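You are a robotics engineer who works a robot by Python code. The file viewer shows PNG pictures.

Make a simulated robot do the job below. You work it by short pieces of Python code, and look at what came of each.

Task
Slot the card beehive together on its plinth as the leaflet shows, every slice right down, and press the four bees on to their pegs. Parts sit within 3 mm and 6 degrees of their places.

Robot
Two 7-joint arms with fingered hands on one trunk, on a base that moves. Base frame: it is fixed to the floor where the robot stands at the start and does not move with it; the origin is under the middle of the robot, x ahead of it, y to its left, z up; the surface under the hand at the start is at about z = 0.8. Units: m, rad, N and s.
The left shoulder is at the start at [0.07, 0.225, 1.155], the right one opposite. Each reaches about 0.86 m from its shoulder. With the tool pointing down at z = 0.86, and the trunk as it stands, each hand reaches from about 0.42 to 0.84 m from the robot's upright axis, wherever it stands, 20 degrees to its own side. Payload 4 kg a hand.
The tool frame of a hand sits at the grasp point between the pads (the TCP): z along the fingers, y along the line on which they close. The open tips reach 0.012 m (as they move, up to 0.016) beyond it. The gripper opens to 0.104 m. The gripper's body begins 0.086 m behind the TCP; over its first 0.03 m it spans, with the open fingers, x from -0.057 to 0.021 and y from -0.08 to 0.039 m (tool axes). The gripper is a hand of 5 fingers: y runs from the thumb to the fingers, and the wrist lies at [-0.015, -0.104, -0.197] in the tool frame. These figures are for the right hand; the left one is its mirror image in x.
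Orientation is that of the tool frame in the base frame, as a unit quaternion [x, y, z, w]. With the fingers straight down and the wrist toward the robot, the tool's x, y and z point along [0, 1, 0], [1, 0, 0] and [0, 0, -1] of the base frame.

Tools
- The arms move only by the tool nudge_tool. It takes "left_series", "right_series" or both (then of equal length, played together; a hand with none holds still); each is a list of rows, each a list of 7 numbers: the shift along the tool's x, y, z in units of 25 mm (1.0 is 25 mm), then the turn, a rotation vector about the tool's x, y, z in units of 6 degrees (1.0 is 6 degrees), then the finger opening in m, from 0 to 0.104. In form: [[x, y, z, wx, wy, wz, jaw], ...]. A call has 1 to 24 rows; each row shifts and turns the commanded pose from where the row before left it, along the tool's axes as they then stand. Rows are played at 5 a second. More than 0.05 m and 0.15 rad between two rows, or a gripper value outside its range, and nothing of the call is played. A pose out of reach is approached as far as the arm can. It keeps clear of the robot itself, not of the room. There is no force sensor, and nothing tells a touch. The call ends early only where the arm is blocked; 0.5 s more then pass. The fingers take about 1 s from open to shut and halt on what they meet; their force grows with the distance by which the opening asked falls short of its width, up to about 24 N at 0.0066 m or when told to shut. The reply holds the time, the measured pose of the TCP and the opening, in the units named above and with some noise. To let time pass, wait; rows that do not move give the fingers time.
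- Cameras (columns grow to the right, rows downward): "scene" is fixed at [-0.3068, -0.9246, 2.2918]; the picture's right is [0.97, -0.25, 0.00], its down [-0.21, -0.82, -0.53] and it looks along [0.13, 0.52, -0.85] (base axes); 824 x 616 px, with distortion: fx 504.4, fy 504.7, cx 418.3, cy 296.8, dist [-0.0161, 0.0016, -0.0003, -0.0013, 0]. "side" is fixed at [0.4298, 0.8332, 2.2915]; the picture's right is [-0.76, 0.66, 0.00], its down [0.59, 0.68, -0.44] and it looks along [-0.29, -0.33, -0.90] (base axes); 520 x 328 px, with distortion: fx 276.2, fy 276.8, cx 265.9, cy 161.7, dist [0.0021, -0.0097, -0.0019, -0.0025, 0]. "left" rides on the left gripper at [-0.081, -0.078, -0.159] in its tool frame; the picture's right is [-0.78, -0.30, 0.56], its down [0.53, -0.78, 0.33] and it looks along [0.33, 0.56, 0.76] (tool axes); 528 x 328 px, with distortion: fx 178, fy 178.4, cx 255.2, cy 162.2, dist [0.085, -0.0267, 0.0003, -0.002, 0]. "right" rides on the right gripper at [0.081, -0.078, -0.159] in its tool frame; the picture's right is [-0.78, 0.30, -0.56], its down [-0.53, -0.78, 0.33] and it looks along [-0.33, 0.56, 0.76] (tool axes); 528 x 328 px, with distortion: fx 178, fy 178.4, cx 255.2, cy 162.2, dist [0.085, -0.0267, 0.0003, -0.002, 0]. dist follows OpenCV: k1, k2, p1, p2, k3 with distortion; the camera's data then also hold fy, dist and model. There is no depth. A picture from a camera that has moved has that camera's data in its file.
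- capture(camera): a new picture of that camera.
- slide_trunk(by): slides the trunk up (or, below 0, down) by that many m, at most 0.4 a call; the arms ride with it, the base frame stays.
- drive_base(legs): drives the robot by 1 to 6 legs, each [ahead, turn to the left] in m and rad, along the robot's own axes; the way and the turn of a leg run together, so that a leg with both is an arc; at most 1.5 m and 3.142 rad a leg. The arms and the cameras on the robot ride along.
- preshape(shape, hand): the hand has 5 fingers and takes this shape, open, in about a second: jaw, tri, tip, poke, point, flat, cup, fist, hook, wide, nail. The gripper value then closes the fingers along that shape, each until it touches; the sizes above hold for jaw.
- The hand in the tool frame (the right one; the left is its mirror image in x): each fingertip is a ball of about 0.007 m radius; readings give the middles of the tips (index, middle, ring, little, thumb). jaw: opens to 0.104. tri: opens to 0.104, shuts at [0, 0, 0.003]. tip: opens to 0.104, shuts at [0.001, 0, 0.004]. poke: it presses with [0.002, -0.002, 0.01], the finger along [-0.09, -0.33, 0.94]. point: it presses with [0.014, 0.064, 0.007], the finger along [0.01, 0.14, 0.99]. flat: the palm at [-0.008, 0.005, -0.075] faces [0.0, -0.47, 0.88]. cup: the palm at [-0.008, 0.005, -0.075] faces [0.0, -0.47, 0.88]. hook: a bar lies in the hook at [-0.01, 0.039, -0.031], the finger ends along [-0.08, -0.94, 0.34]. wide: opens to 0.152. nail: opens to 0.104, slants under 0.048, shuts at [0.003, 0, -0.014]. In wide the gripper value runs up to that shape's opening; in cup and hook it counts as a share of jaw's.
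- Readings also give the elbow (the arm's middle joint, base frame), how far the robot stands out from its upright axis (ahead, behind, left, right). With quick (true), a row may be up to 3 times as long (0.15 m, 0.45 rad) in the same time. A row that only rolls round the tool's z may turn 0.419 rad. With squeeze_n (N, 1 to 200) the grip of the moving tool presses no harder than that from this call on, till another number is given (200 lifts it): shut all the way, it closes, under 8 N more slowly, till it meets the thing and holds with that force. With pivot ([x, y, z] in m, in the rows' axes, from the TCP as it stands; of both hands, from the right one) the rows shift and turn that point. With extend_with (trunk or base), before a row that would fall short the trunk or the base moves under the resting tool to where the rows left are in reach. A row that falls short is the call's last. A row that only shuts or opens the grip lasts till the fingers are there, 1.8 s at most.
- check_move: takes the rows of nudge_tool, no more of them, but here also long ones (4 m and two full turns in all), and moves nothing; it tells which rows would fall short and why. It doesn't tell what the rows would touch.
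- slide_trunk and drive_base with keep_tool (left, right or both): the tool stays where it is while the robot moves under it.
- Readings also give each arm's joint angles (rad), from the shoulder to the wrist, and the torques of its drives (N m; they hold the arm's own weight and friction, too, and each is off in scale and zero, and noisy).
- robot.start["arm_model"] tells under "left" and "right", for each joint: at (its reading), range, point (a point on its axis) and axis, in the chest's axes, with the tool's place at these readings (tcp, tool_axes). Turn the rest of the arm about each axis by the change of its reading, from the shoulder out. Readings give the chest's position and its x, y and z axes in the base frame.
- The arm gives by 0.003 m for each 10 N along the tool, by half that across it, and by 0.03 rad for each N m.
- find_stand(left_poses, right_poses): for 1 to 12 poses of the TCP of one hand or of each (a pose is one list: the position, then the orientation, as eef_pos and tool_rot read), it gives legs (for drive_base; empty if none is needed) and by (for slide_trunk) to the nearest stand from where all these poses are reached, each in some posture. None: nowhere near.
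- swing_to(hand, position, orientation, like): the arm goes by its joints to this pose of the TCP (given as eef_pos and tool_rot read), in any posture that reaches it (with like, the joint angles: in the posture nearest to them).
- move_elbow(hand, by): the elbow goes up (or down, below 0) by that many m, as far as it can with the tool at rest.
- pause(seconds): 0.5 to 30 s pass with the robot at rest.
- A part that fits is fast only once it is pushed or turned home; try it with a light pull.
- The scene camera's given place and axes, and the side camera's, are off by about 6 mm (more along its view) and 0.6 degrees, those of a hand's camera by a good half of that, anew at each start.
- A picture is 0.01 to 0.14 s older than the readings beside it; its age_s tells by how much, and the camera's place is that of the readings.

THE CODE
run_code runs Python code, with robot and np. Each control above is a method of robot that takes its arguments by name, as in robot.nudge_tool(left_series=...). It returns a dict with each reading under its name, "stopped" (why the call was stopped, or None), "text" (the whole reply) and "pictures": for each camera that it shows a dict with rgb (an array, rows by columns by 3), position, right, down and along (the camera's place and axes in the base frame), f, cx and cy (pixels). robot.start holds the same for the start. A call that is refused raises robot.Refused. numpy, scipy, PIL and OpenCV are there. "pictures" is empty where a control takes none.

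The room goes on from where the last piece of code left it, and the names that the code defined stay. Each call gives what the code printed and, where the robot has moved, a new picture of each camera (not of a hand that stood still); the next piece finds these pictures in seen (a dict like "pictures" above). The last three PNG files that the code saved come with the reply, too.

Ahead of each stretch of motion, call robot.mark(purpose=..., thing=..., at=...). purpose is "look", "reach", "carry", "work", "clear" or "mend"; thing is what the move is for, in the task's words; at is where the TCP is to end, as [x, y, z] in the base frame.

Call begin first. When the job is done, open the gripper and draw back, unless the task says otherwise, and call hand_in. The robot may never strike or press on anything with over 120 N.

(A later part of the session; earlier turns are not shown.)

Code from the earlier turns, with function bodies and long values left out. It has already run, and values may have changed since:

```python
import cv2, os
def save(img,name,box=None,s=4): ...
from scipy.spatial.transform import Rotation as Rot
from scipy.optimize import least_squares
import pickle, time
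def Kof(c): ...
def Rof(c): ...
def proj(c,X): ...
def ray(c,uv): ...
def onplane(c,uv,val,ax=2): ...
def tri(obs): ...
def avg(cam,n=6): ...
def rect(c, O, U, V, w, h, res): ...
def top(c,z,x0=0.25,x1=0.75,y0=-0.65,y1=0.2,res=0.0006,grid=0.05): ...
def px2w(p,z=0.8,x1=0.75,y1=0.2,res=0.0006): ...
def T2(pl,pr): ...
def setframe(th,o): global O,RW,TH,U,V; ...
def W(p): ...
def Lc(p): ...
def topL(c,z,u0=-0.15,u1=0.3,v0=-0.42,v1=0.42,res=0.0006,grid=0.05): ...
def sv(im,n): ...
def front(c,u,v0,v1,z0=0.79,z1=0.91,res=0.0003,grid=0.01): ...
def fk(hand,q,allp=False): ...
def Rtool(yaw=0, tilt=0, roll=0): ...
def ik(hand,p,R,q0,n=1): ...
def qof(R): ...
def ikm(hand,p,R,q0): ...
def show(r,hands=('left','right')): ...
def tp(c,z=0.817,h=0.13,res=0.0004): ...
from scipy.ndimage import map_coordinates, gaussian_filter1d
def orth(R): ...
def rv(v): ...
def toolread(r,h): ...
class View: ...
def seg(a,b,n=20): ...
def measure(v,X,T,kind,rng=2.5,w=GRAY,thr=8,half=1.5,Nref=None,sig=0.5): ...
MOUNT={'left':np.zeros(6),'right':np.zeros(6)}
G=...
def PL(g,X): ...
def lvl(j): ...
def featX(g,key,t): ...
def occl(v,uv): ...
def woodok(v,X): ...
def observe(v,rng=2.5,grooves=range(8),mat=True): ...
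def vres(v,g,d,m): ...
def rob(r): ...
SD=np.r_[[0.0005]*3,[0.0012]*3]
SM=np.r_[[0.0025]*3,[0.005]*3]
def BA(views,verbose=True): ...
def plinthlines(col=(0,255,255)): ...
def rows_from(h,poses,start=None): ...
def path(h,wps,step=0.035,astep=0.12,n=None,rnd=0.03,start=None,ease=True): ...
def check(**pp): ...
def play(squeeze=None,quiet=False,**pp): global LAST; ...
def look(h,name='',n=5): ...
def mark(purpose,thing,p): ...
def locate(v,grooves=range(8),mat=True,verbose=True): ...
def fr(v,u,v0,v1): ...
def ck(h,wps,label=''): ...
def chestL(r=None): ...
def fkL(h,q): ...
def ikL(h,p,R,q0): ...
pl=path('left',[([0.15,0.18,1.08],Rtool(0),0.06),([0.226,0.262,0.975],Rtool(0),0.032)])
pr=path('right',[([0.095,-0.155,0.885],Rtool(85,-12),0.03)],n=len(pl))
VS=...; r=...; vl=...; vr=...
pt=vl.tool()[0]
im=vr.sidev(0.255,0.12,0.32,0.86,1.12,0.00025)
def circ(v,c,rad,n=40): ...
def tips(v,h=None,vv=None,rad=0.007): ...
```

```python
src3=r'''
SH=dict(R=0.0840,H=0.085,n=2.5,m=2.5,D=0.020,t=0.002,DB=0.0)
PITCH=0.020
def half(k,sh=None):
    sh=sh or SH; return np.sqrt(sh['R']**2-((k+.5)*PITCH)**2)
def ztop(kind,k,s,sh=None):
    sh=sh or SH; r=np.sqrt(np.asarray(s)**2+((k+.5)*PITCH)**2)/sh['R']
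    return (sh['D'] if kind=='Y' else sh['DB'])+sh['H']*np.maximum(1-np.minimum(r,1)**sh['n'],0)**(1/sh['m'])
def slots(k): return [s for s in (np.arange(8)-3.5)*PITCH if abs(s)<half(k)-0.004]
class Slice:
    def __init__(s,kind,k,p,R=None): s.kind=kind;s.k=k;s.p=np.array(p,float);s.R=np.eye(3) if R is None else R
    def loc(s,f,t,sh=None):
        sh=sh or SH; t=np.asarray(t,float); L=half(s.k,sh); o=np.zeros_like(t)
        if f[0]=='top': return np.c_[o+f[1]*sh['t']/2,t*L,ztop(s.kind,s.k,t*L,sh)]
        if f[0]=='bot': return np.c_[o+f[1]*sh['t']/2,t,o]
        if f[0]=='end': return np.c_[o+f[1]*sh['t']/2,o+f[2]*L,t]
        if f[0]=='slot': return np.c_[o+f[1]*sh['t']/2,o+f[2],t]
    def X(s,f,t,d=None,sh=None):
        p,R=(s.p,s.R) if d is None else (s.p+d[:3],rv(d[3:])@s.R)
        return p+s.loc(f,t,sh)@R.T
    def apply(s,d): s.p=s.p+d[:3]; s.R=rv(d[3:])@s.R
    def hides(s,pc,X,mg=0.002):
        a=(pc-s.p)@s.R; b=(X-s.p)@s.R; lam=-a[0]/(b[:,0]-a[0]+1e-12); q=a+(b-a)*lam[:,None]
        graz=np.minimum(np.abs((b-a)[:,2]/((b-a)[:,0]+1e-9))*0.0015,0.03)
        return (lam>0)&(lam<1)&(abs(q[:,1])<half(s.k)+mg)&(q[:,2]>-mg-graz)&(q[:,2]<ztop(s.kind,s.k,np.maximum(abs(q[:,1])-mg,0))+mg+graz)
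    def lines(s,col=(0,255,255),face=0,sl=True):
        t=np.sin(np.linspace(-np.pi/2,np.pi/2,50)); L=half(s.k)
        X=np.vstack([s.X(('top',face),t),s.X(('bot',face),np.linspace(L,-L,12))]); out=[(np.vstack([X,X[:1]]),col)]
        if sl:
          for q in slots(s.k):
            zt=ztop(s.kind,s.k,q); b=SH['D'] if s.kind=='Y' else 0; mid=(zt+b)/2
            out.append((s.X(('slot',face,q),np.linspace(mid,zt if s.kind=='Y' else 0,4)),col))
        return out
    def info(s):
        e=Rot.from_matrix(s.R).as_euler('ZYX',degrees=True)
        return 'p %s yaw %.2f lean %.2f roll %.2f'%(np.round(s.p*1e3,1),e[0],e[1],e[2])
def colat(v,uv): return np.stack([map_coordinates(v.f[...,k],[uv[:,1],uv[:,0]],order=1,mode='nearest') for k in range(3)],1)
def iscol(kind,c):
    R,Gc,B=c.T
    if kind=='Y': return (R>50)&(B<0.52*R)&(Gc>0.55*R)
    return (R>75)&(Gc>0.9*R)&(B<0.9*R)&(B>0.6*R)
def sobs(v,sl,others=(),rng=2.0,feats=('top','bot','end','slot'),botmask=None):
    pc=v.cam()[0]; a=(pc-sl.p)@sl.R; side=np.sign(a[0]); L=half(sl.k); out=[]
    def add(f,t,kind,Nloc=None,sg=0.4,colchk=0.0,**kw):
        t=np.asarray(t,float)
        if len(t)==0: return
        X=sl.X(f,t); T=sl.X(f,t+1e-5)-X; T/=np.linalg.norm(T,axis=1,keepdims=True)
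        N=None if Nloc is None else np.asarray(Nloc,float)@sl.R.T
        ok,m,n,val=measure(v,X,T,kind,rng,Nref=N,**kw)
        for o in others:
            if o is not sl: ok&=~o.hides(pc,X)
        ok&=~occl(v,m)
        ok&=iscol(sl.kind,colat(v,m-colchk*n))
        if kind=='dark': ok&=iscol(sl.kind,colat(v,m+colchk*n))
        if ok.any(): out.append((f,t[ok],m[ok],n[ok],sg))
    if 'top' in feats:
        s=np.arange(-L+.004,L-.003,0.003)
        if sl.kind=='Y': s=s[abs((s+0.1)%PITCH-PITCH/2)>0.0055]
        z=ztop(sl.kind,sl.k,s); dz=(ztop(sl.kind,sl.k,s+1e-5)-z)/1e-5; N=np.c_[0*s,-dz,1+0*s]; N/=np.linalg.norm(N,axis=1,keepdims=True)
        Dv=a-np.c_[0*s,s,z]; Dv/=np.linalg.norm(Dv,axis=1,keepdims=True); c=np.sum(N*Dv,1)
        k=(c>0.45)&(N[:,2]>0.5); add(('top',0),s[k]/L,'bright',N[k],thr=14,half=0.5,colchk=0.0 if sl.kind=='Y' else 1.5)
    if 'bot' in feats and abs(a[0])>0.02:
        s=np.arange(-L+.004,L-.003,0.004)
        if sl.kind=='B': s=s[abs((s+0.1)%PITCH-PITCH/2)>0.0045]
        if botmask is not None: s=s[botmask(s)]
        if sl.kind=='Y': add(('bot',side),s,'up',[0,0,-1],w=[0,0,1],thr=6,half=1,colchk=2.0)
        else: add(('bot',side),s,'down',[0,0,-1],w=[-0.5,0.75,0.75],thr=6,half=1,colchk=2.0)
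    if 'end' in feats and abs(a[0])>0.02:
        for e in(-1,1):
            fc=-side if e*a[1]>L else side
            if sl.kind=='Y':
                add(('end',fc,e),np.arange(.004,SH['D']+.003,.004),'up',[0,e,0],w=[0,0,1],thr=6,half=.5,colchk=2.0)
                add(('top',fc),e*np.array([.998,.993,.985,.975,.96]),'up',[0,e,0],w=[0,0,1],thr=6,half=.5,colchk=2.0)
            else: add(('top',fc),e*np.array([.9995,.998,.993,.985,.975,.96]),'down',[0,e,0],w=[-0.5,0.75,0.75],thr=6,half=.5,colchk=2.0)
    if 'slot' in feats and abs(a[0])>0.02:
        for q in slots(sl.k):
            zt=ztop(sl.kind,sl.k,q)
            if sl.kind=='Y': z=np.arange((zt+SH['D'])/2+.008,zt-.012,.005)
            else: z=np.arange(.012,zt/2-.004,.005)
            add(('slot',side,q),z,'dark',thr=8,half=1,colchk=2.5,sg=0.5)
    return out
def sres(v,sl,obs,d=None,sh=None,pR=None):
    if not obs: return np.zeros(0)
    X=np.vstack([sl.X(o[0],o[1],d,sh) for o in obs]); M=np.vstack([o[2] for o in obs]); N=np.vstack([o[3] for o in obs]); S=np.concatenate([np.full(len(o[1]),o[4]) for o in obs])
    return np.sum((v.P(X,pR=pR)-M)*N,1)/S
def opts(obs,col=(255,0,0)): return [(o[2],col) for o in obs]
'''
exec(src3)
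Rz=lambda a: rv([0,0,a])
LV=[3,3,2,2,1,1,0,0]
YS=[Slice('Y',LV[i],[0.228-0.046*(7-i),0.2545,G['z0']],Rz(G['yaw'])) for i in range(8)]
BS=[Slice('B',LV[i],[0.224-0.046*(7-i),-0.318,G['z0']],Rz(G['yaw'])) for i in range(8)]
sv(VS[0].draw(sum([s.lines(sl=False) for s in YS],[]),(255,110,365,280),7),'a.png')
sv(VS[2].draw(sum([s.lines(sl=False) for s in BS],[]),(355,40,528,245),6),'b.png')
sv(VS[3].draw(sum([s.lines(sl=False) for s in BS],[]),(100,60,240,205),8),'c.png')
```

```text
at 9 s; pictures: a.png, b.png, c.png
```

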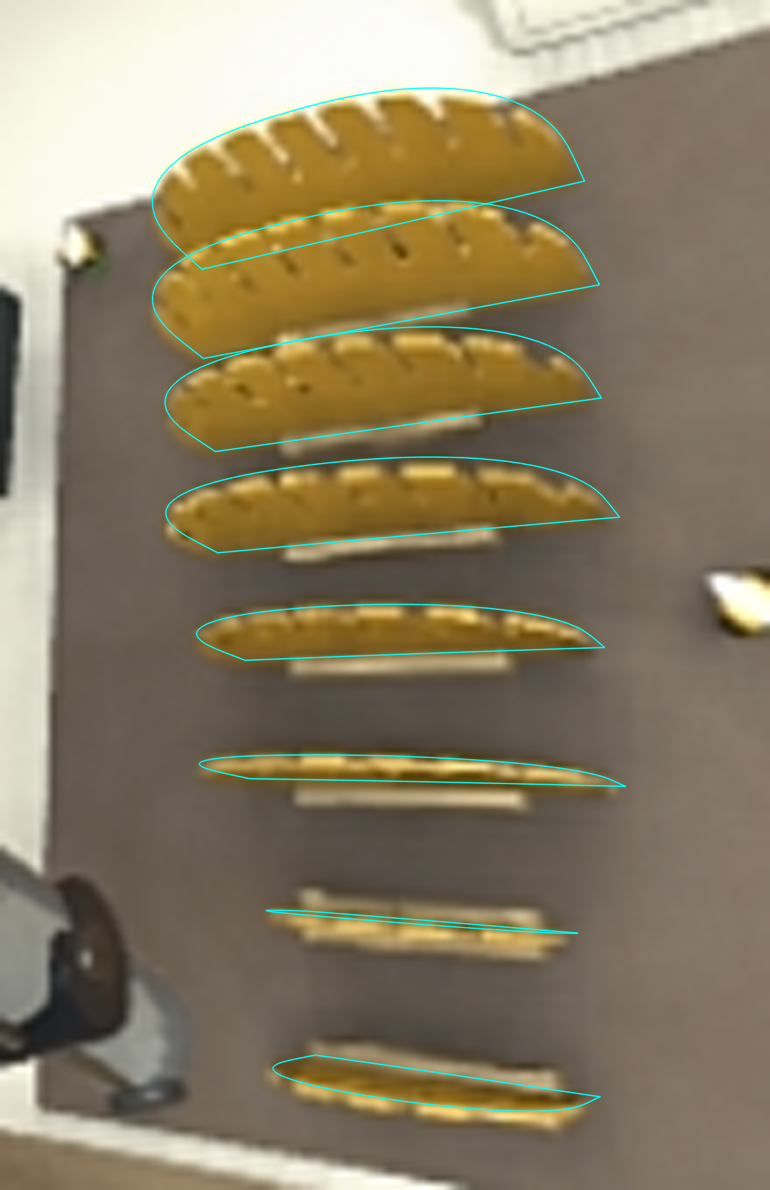

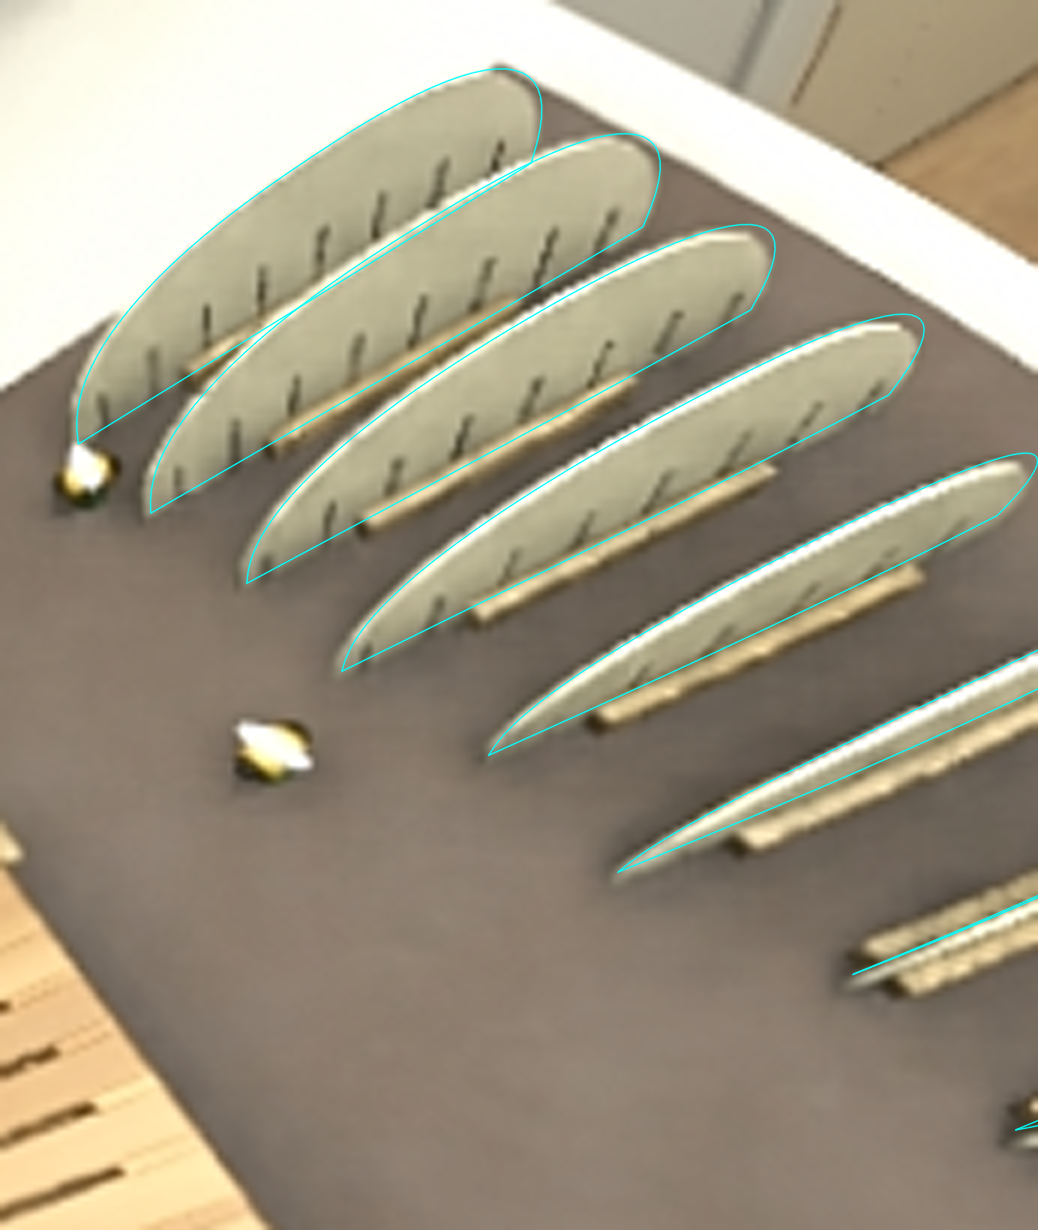

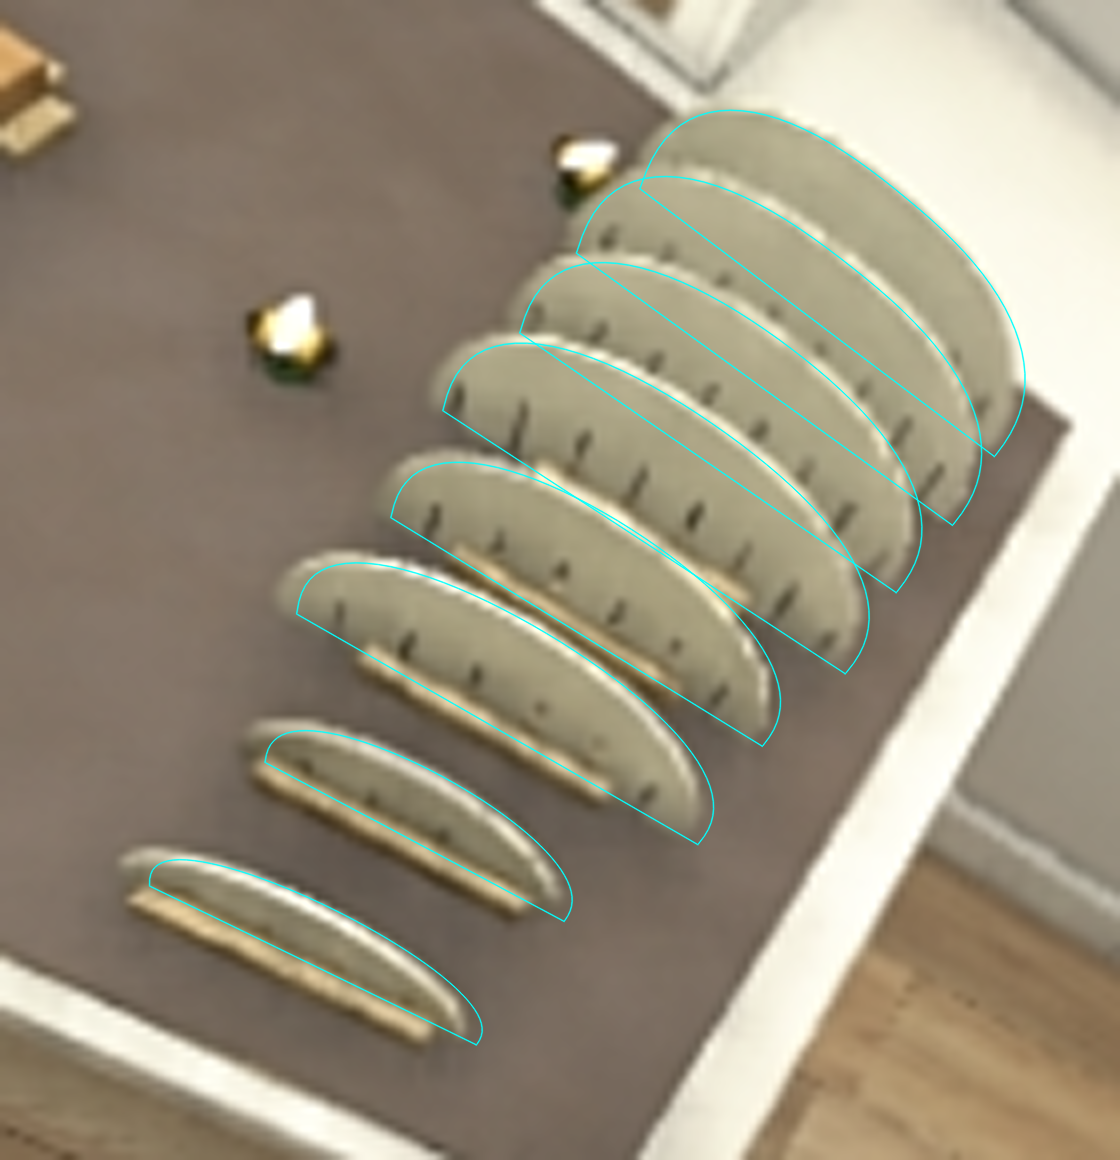

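```python
src4=r'''
RK=dict(yu=0.227,yv=0.2555,yp=0.0462,bu=0.223,bv=-0.314,bp=0.046,yaw=G['yaw'])
def rackpos(rk,kind,i,z0):
    a='y' if kind=='Y' else 'b'; du=-rk[a+'p']*(7-i)
    return np.array([rk[a+'u']+du,rk[a+'v']+du*rk['yaw'],z0])
def setrack():
    for kind,SS in(('Y',YS),('B',BS)):
        for i,s in enumerate(SS):
            if not getattr(s,'moved',False): s.p=rackpos(RK,kind,i,G['z0']); s.R=Rz(RK['yaw'])
def robs(v,rng):
    v.so=[]
    pres=getattr(v,'present',None)
    for kind,SS in(('Y',YS),('B',BS)):
        cur=[Slice(kind,LV[i],rackpos(RK,kind,i,G['z0']),Rz(RK['yaw'])) for i in range(8)]
        idx=[i for i in range(8) if pres is None or (kind,i) in pres]
        for i in idx:
            o=sobs(v,cur[i],[cur[j] for j in idx],rng,botmask=lambda s:abs(s)>0.048)
            if o: v.so.append((kind,i,o))
def BA2(views,verbose=True):
    dicts=[G,SH,RK]; keys=[(a,k) for a,dd in enumerate(dicts) for k in dd if k!='t']; g0=np.array([dicts[a][k] for a,k in keys]); n=len(keys)
    ps=np.array([1.0 if k in('n','m') else 0.02 for a,k in keys])
    x0=np.r_[g0,MOUNT['left'],MOUNT['right'],np.concatenate([v.d for v in views])]
    def unpack(x):
        D=[dict(d) for d in dicts]
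        for (a,k),val in zip(keys,x): D[a][k]=val
        return D
    def fv(x,i):
        v=views[i]; g,sh,rk=unpack(x); m={'left':x[n:n+6],'right':x[n+6:n+12]}.get(v.h); d=x[n+12+6*i:n+18+6*i]; pR=v.cam(d,m)
        R=[vres(v,g,d,m)]
        for kind,j,o in v.so: R.append(0.7*sres(v,Slice(kind,LV[j],rackpos(rk,kind,j,g['z0']),Rz(rk['yaw'])),o,None,sh,pR))
        return np.r_[rob(np.concatenate(R)),d/SD]
    def f0(x): return np.r_[(x[:n]-g0)/ps,x[n:n+6]/SM,x[n+6:n+12]/SM]
    x=x0.copy()
    for it in range(4):
        H=np.zeros((len(x),len(x))); b=np.zeros(len(x))
        for i in [-1]+list(range(len(views))):
            fn=f0 if i<0 else (lambda x:fv(x,i)); ids=list(range(n+12))+([] if i<0 else list(range(n+12+6*i,n+18+6*i)))
            r0=fn(x); J=np.zeros((len(r0),len(ids)))
            for c,j in enumerate(ids):
                y=x.copy(); y[j]+=1e-6; J[:,c]=(fn(y)-r0)/1e-6
            H[np.ix_(ids,ids)]+=J.T@J; b[ids]+=J.T@r0
        x-=np.linalg.solve(H,b)
    for dd,new in zip(dicts,unpack(x)): dd.update(new)
    MOUNT['left']=x[n:n+6].copy();MOUNT['right']=x[n+6:n+12].copy()
    for i,v in enumerate(views): v.d=x[n+12+6*i:n+18+6*i].copy()
    setrack()
    if verbose:
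        sd=np.sqrt(np.diag(np.linalg.inv(H)))
        print({k:'%.2f+-%.2f'%(dicts[a][k]*1e3,sd[i]*1e3) for i,(a,k) in enumerate(keys)})
        print('mount',MOUNT['left']*1e3,sd[n:n+6]*1e3,'\n',MOUNT['right']*1e3,sd[n+6:n+12]*1e3)
        for i,v in enumerate(views):
            r=fv(x,i); print(v.name,v.h,len(r),'rms %.2f'%np.sqrt(np.mean(r**2)),np.round(v.d*1e3,2))
'''
exec(src4); setrack()
t0=time.time()
for it in range(3):
    for v in VS: observe(v,1.5); robs(v,2.2 if it==0 else 1.5)
    BA2(VS,it==2)
print(time.time()-t0)
allp=lambda v:sum([opts(o) for _,_,o in v.so],[])
sv(VS[0].draw(sum([s.lines(sl=False) for s in YS],[]),(255,110,365,280),7,allp(VS[0])),'a.png')
sv(VS[2].draw(sum([s.lines(sl=False) for s in BS],[]),(355,40,528,245),6,allp(VS[2])),'b.png')
sv(vl.draw(sum([s.lines(face=-1) for s in YS[4:]],[]),(250,170,445,328),7,allp(vl)),'c.png')
```

```text
{'cu': '-1.80+-0.55', 'cv': '-4.39+-0.59', 'yaw': '-17.17+-1.71', 'zt': '828.92+-1.72', 'p': '20.01+-0.03', 'L0': '83.91+-0.20', 'L1': '79.07+-0.20', 'L2': '68.31+-0.18', 'L3': '47.78+-0.17', 'a': '104.72+-0.16', 'z0': '807.10+-1.73', 'mf': '272.88+-0.73', 'mn': '-126.53+-0.56', 'mr': '-424.96+-0.72', 'myaw': '-14.91+-1.77', 'R': '83.42+-0.13', 'H': '73.28+-1.81', 'n': '2488.45+-86.82', 'm': '1656.59+-86.30', 'D': '30.68+-1.72', 'DB': '15.16+-1.70', 'yu': '227.30+-0.91', 'yv': '253.69+-0.91', 'yp': '45.73+-0.06', 'bu': '222.62+-0.67', 'bv': '-318.66+-0.79', 'bp': '46.27+-0.06'}
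mount [-3.4139 -0.6209  0.6149  0.1373 -4.0528 10.2462] [0.8125 0.782  1.6892 1.1719 1.3697 1.7888] 
 [-0.5157 -1.0671 -2.2919 -2.9304  2.2712  8.4386] [0.5747 0.6006 1.6867 0.9005 0.9329 1.7421]
s0 left 461 rms 0.80 [ 0.93 -0.46 -0.3  -0.25  0.75  1.02]
s0 right 846 rms 0.62 [ 0.81  0.02  0.31 -1.01  0.25  1.77]
s1 left 806 rms 0.51 [-0.04 -0.53 -0.04 -0.46  2.44 -0.18]
s1 right 585 rms 0.49 [-0.56 -0.16  0.35 -0.33  0.46 -0.44]
r1 right 495 rms 0.74 [-0.33 -0.51 -0.38  0.81  0.32 -1.36]
h1 left 169 rms 0.90 [-0.65  1.19  0.32  0.28 -3.26 -1.38]
r2 right 408 rms 0.78 [-0.11  0.47 -0.25  0.61  1.33 -0.07]
121.87774515151978
at 9 s; pictures: a.png, b.png, c.png
```

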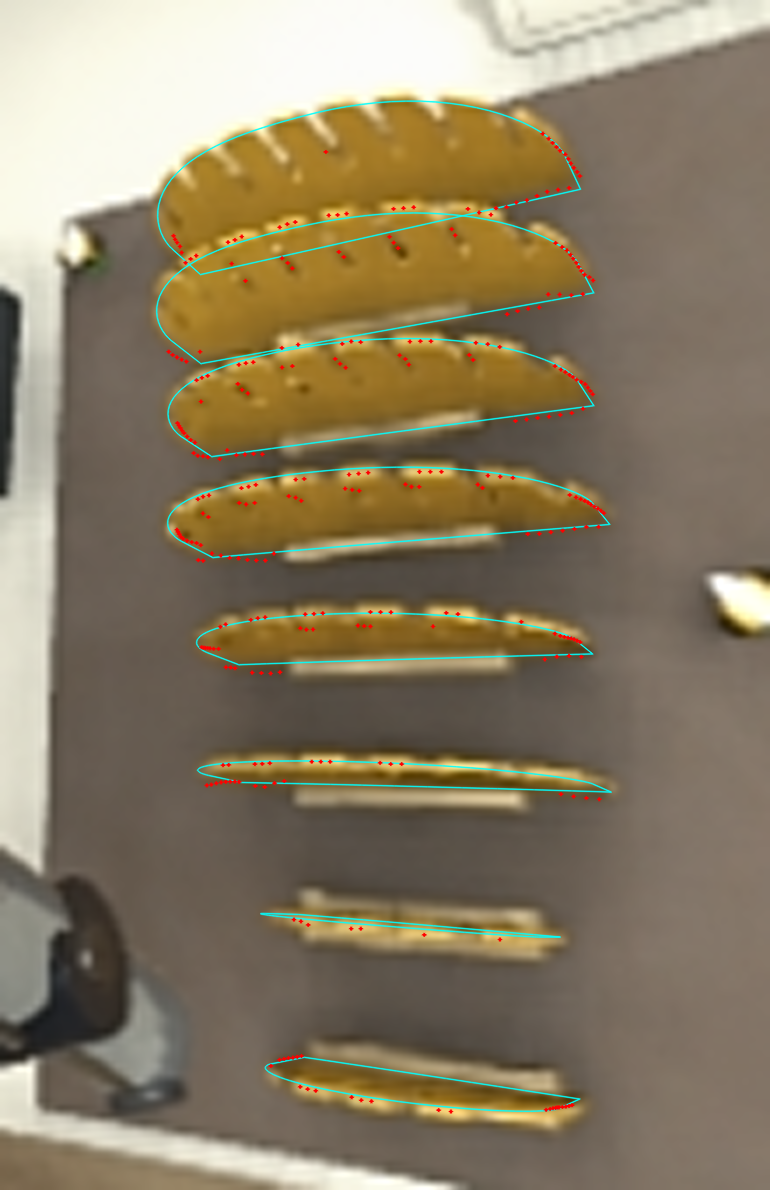

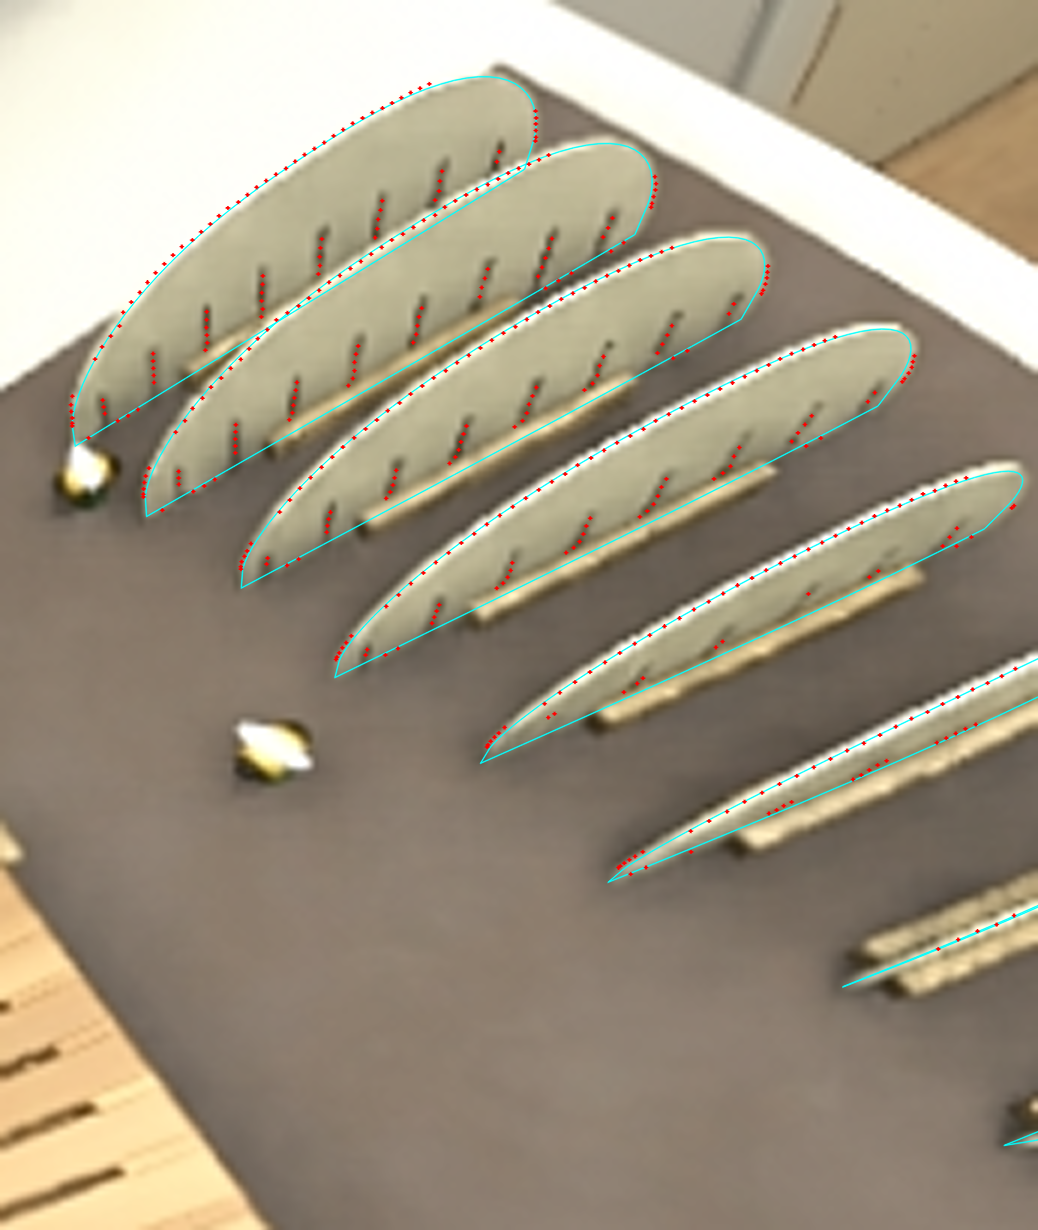

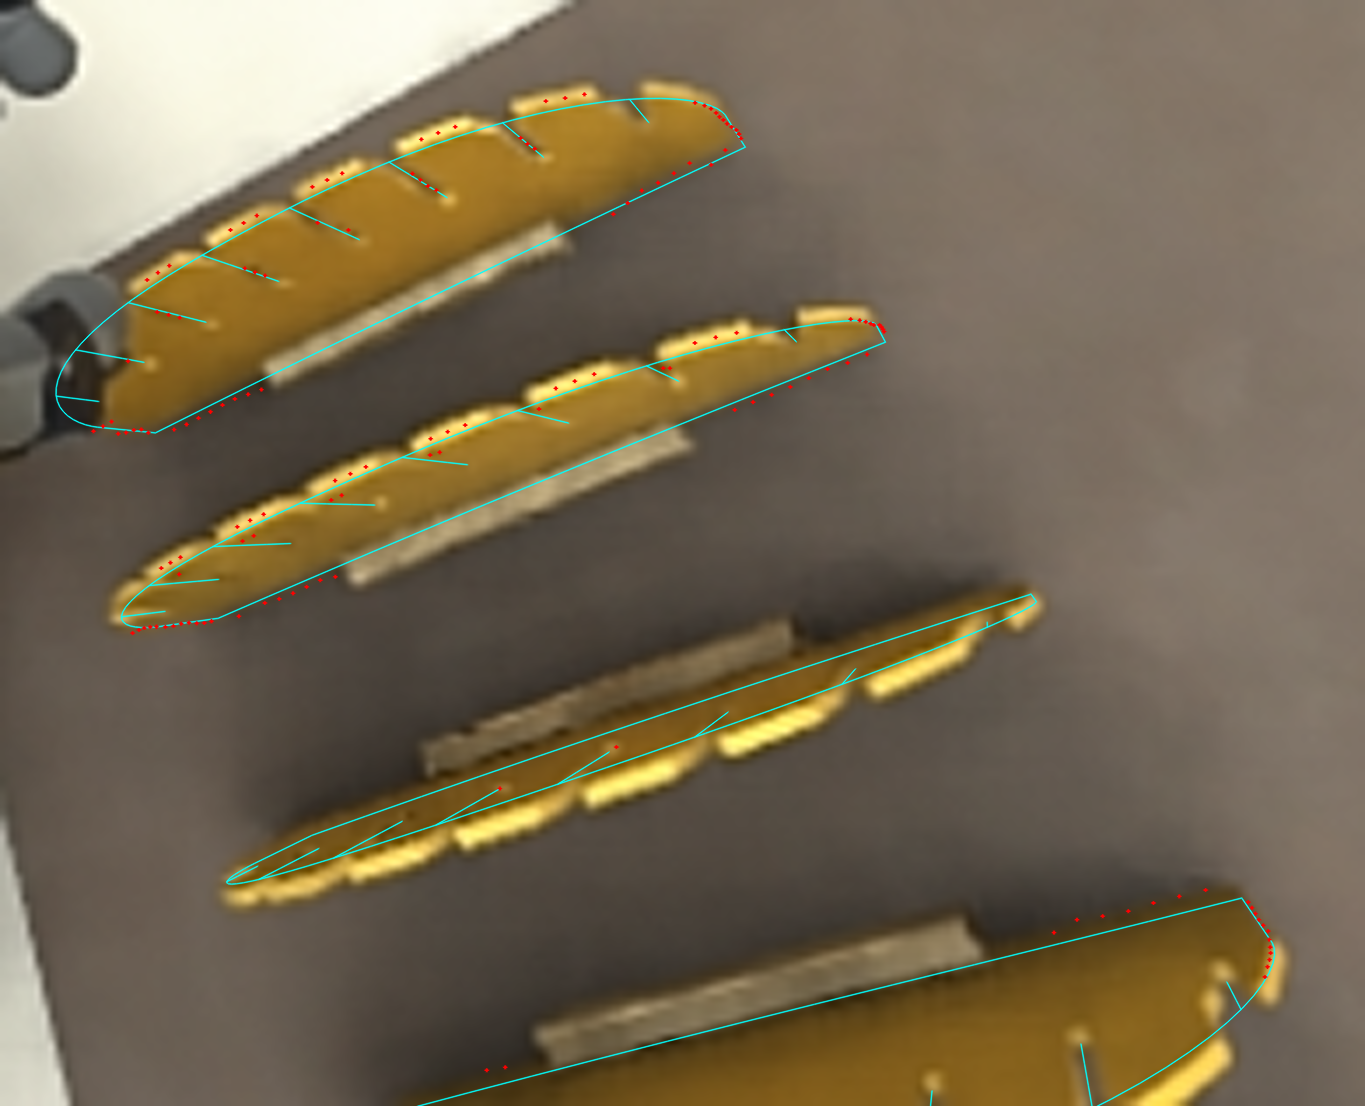

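```python
print(os.cpu_count())
try:
    import threadpoolctl; threadpoolctl.threadpool_limits(1); print('limited')
except Exception as e: print(e)
cv2.setNumThreads(1)
t0=time.time()
for it in range(2):
    for v in VS: observe(v,1.5)
    BA(VS,it==1)
print(time.time()-t0)
setrack()
src5=r'''
from scipy.ndimage import spline_filter
def fitslice(sl,views,prior,others=(),rngs=(2.5,1.5,1.2),feats=('top','bot','end','slot'),botmask=None,extra=None,verbose=True):
    p0,R0=sl.p.copy(),sl.R.copy(); prior=np.array(prior,float)
    for rng in rngs:
        obs=[sobs(v,sl,others,rng,feats,botmask) for v in views]; pRs=[v.cam() for v in views]
        def f(d):
            p,R=sl.p+d[:3],rv(d[3:])@sl.R
            pr=np.r_[R0.T@(p-p0),Rot.from_matrix(R0.T@R).as_rotvec()]/prior
            return np.concatenate([rob(sres(v,sl,o,d,None,pR)) for v,o,pR in zip(views,obs,pRs)]+[pr]+([extra(p,R)] if extra else []))
        s=least_squares(f,np.zeros(6),x_scale=[.001]*3+[.01]*3); sl.apply(s.x)
    sl.obs=obs
    if verbose:
        sd=np.sqrt(np.diag(np.linalg.inv(s.jac.T@s.jac)))
        print(sl.info(),'top',np.round(sl.X(('top',0),[0])[0]*1e3,1),'n',[sum(len(x[1]) for x in o) for o in obs],'rms',[round(float(np.sqrt(np.mean(sres(v,sl,o)**2))),2) if o else 0 for v,o in zip(views,obs)],'sd',np.round(sd*1e3,1))
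'''
exec(src5)
t0=time.time()
for i in (7,6,5,4):
    fitslice(YS[i],[vl,VS[0],vr],[.002,.002,.002,.001,.02,.01],YS,botmask=lambda s:abs(s)>0.048)
print(time.time()-t0)
sv(vl.draw(sum([s.lines(face=0) for s in YS[4:]],[]),(250,170,445,328),7),'c.png')
```

```text
2
No module named 'threadpoolctl'
{'cu': '-2.61+-0.64', 'cv': '-3.34+-0.76', 'yaw': '-8.10+-2.22', 'zt': '828.88+-1.83', 'p': '19.98+-0.05', 'L0': '83.80+-0.27', 'L1': '78.94+-0.26', 'L2': '68.22+-0.23', 'L3': '47.74+-0.19', 'a': '104.59+-0.26', 'z0': '805.88+-1.88', 'mf': '272.94+-1.08', 'mn': '-127.51+-0.63', 'mr': '-423.22+-0.91', 'myaw': '-7.95+-2.25'}
mount [-3.7441 -0.2145  1.264   3.0275 -2.7612  3.9239] [1.0952 1.1474 1.7651 2.1464 1.9164 2.2379] 
 [-0.9021 -0.1296 -1.3593 -3.8908  3.044   1.8504] [0.7874 0.8143 1.7126 1.2789 1.3038 2.2348]
s0 left 133 rms 0.32 [ 0.21 -0.01 -0.05  0.05 -0.31  0.58]
s0 right 167 rms 0.27 [-0.13  0.01  0.07  0.21 -0.13  0.86]
s1 left 175 rms 0.27 [ 0.01 -0.05  0.08  0.    0.23 -0.54]
s1 right 96 rms 0.29 [ 0.03 -0.03  0.06 -0.35 -0.31  0.71]
r1 right 156 rms 0.31 [ 0.12 -0.38 -0.06 -0.68  0.15 -0.77]
h1 left 10 rms 0.16 [-0.2  -0.   -0.08  0.08  0.22 -0.2 ]
r2 right 154 rms 0.36 [-0.04  0.47 -0.01  0.44  0.69 -0.76]
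17.053409337997437
p [225.5 253.5 806.9] yaw -0.34 lean 0.96 roll -0.01 top [227.2 253.5 910.6] n [60, 23, 17] rms [1.02, 1.62, 1.59] sd [0.2 0.2 0.6 1.  2.3 2. ]
p [179.5 253.1 805.9] yaw -0.64 lean 1.00 roll -0.02 top [181.3 253.2 909.6] n [56, 50, 24] rms [0.71, 1.53, 1.69] sd [0.1 0.2 0.5 1.  1.7 1.3]
p [133.3 255.3 806. ] yaw -1.41 lean -0.16 roll -0.01 top [133.  255.3 906.4] n [6, 59, 39] rms [1.21, 0.95, 1.24] sd [0.3 0.3 0.5 1.  3.3 2.3]
p [ 88.4 255.8 802.7] yaw -0.89 lean -0.74 roll 0.01 top [ 87.1 255.8 903.1] n [17, 66, 29] rms [0.94, 1.08, 1.25] sd [0.1 0.2 0.6 1.  3.  1.6]
10.149261951446533
at 9 s; pictures: c.png
```

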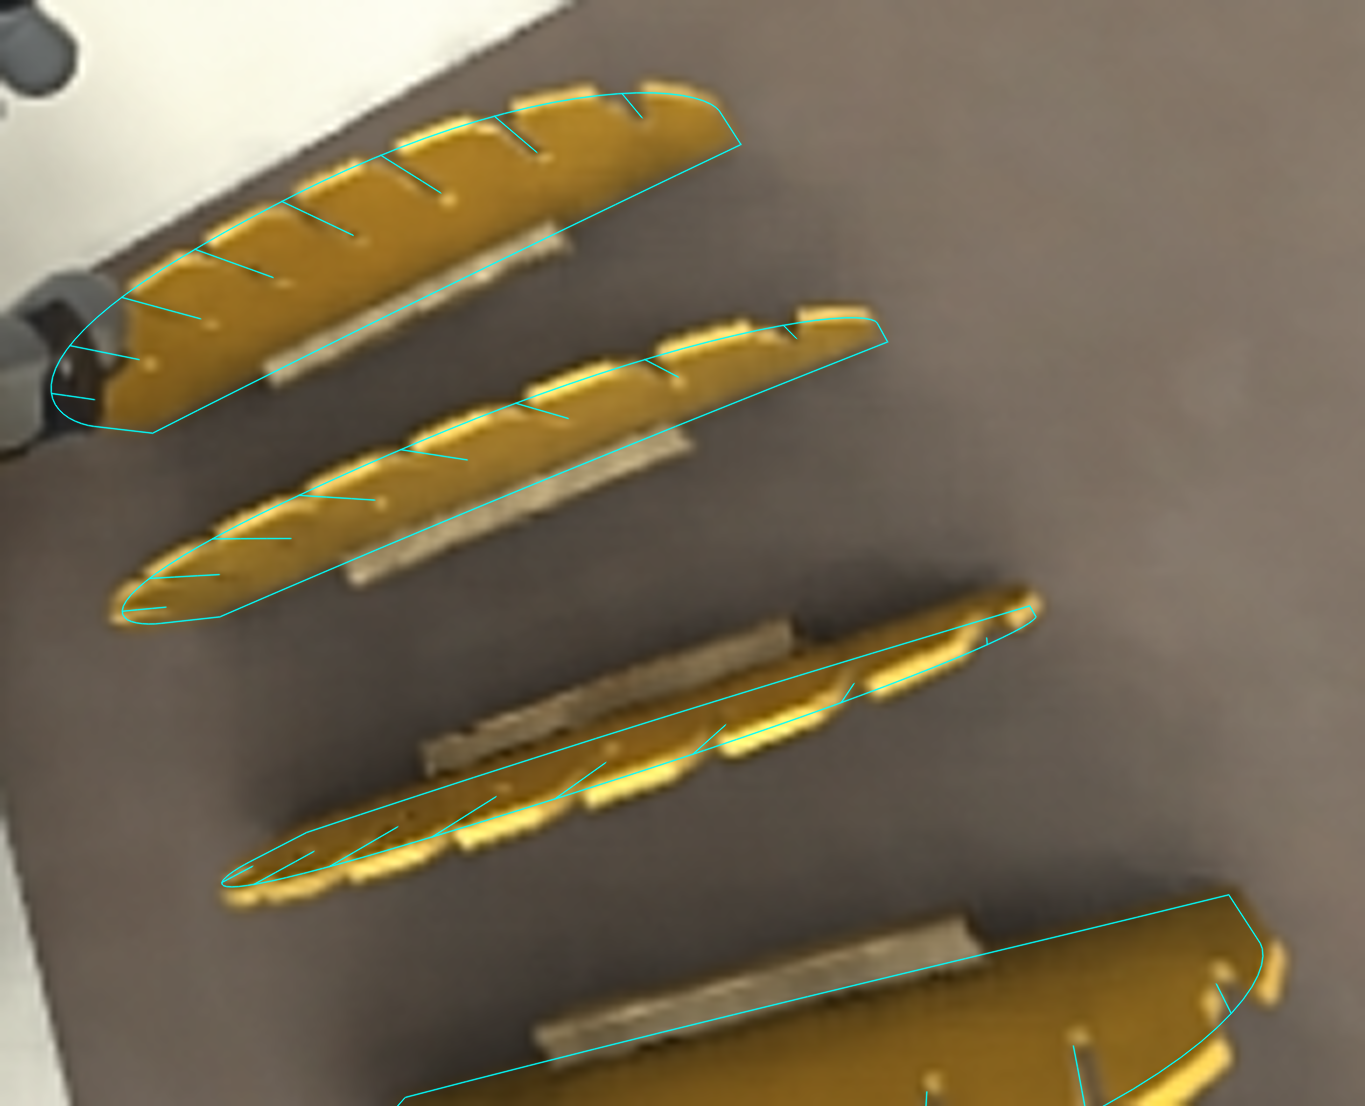

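```python
pg=np.array([0.2275,0.2542,0.905]); Rg=Rtool(-0.4)
mark('reach','largest yellow slice',pg)
pl=path('left',[([pg[0],pg[1],0.935],Rg,0.028),(pg,Rg,0.024)],step=0.02,rnd=0.01)
r=play(left=pl); print(r['left_fingertips'])
vl2=look('left','g1open'); vr2=look('right','g1open'); vr2.d=vr.d.copy(); locate(vr2); locate(vl2)
sv(vl2.draw(YS[7].lines()+tips(vl2),(215,110,400,300),6,gain=1.2),'a.png')
sv(vr2.draw(YS[7].lines()+tips(vr2,'left',vl2),(265,30,365,135),10,gain=1.2),'b.png')
```

```text
t 10.6 stopped None
left [0.2278 0.2545 0.9049] yaw -0.40 tilt -0.06 roll 0.10 gap 0.0242 q [ 1.47  0.46 -1.53  0.94 -1.98  0.95 -2.56] tq [19.16, 0.42, 5.95, 1.6, -0.43, -0.94, -0.11]
   err mm [ 0.3  0.3 -0.1] deg [ 0.1  -0.06  0.  ]
[[-0.0089, 0.0182, 0.0039], [0.0083, 0.0201, 0.0041], [0.0249, -0.0069, -0.0544], [0.0369, -0.0078, -0.0611], [0.0005, -0.0197, 0.0028]]
locate g1open right 154 rms 0.34 [-0.09  0.37 -0.09  0.05  0.43 -0.82]
locate g1open left 9 rms 0.13 [ 0.03 -0.    0.01 -0.03 -0.02  0.06]
at 11 s; pictures: scene, left, side, a.png, b.png
```

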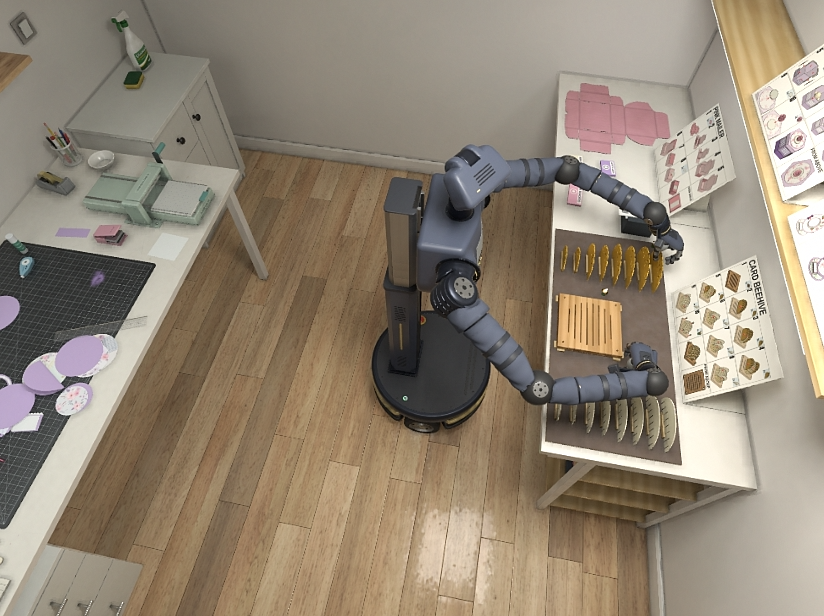

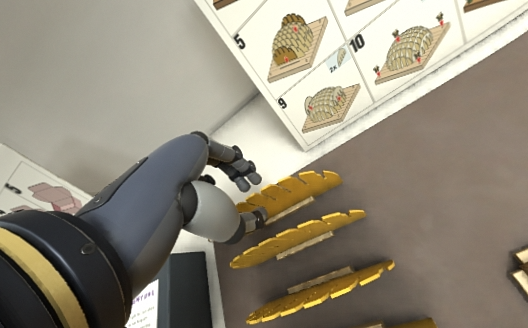

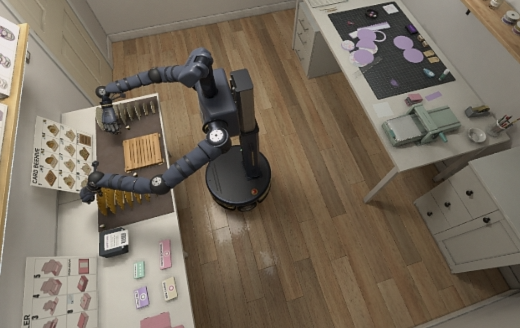

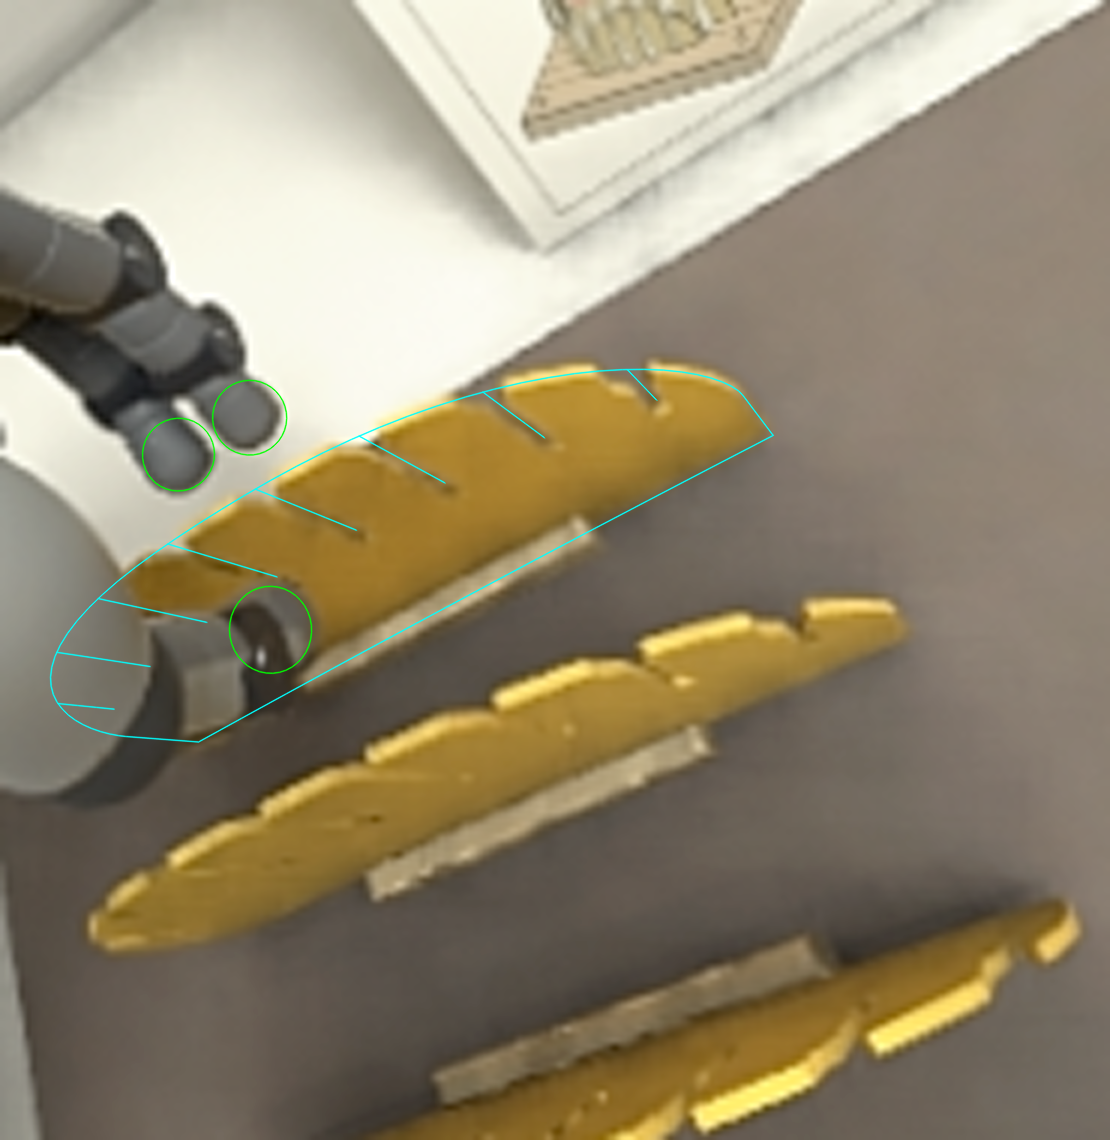

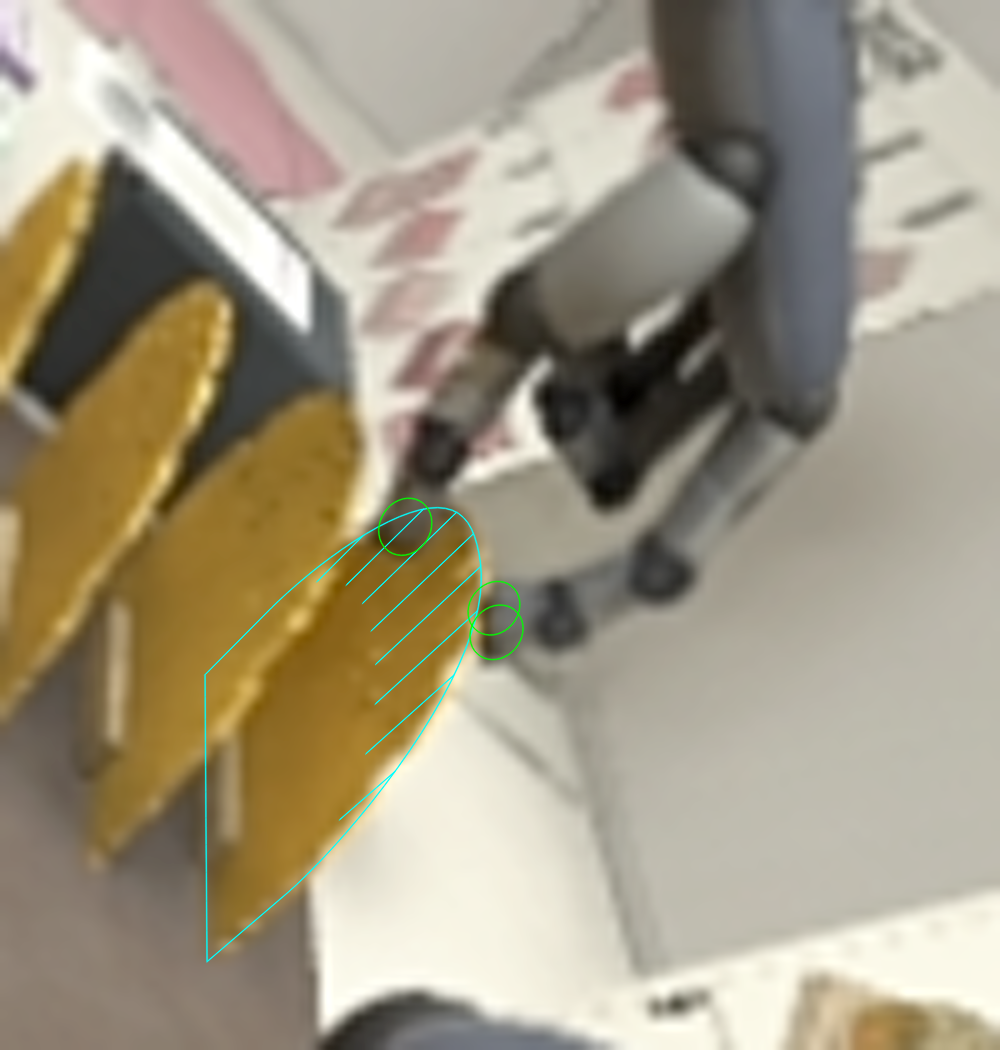

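```python
r=play(left=[(pg,Rg,0.0)]); print(r['left_fingertips'])
vl3=look('left','g1shut'); locate(vl3)
sv(vl3.draw(YS[7].lines()+tips(vl3),(215,140,370,260),9,gain=1.2),'a.png')
```

```text
t 12.5 stopped None
left [0.2282 0.2546 0.9049] yaw -0.40 tilt -0.06 roll 0.10 gap 0.0 q [ 1.47  0.46 -1.53  0.94 -1.98  0.95 -2.55] tq [18.96, 1.09, 5.06, 2.24, -0.34, -0.82, -0.02]
   err mm [ 0.7  0.4 -0.1] deg [ 0.1  -0.06  0.  ]
[[-0.0079, 0.0, 0.003], [0.0085, 0.0051, 0.004], [0.0248, -0.0071, -0.0614], [0.0356, -0.008, -0.0672], [0.0002, -0.0065, 0.0019]]
locate g1shut left 9 rms 0.10 [ 0.11 -0.    0.05 -0.06 -0.07  0.12]
at 12 s; pictures: scene, left, side, a.png
```

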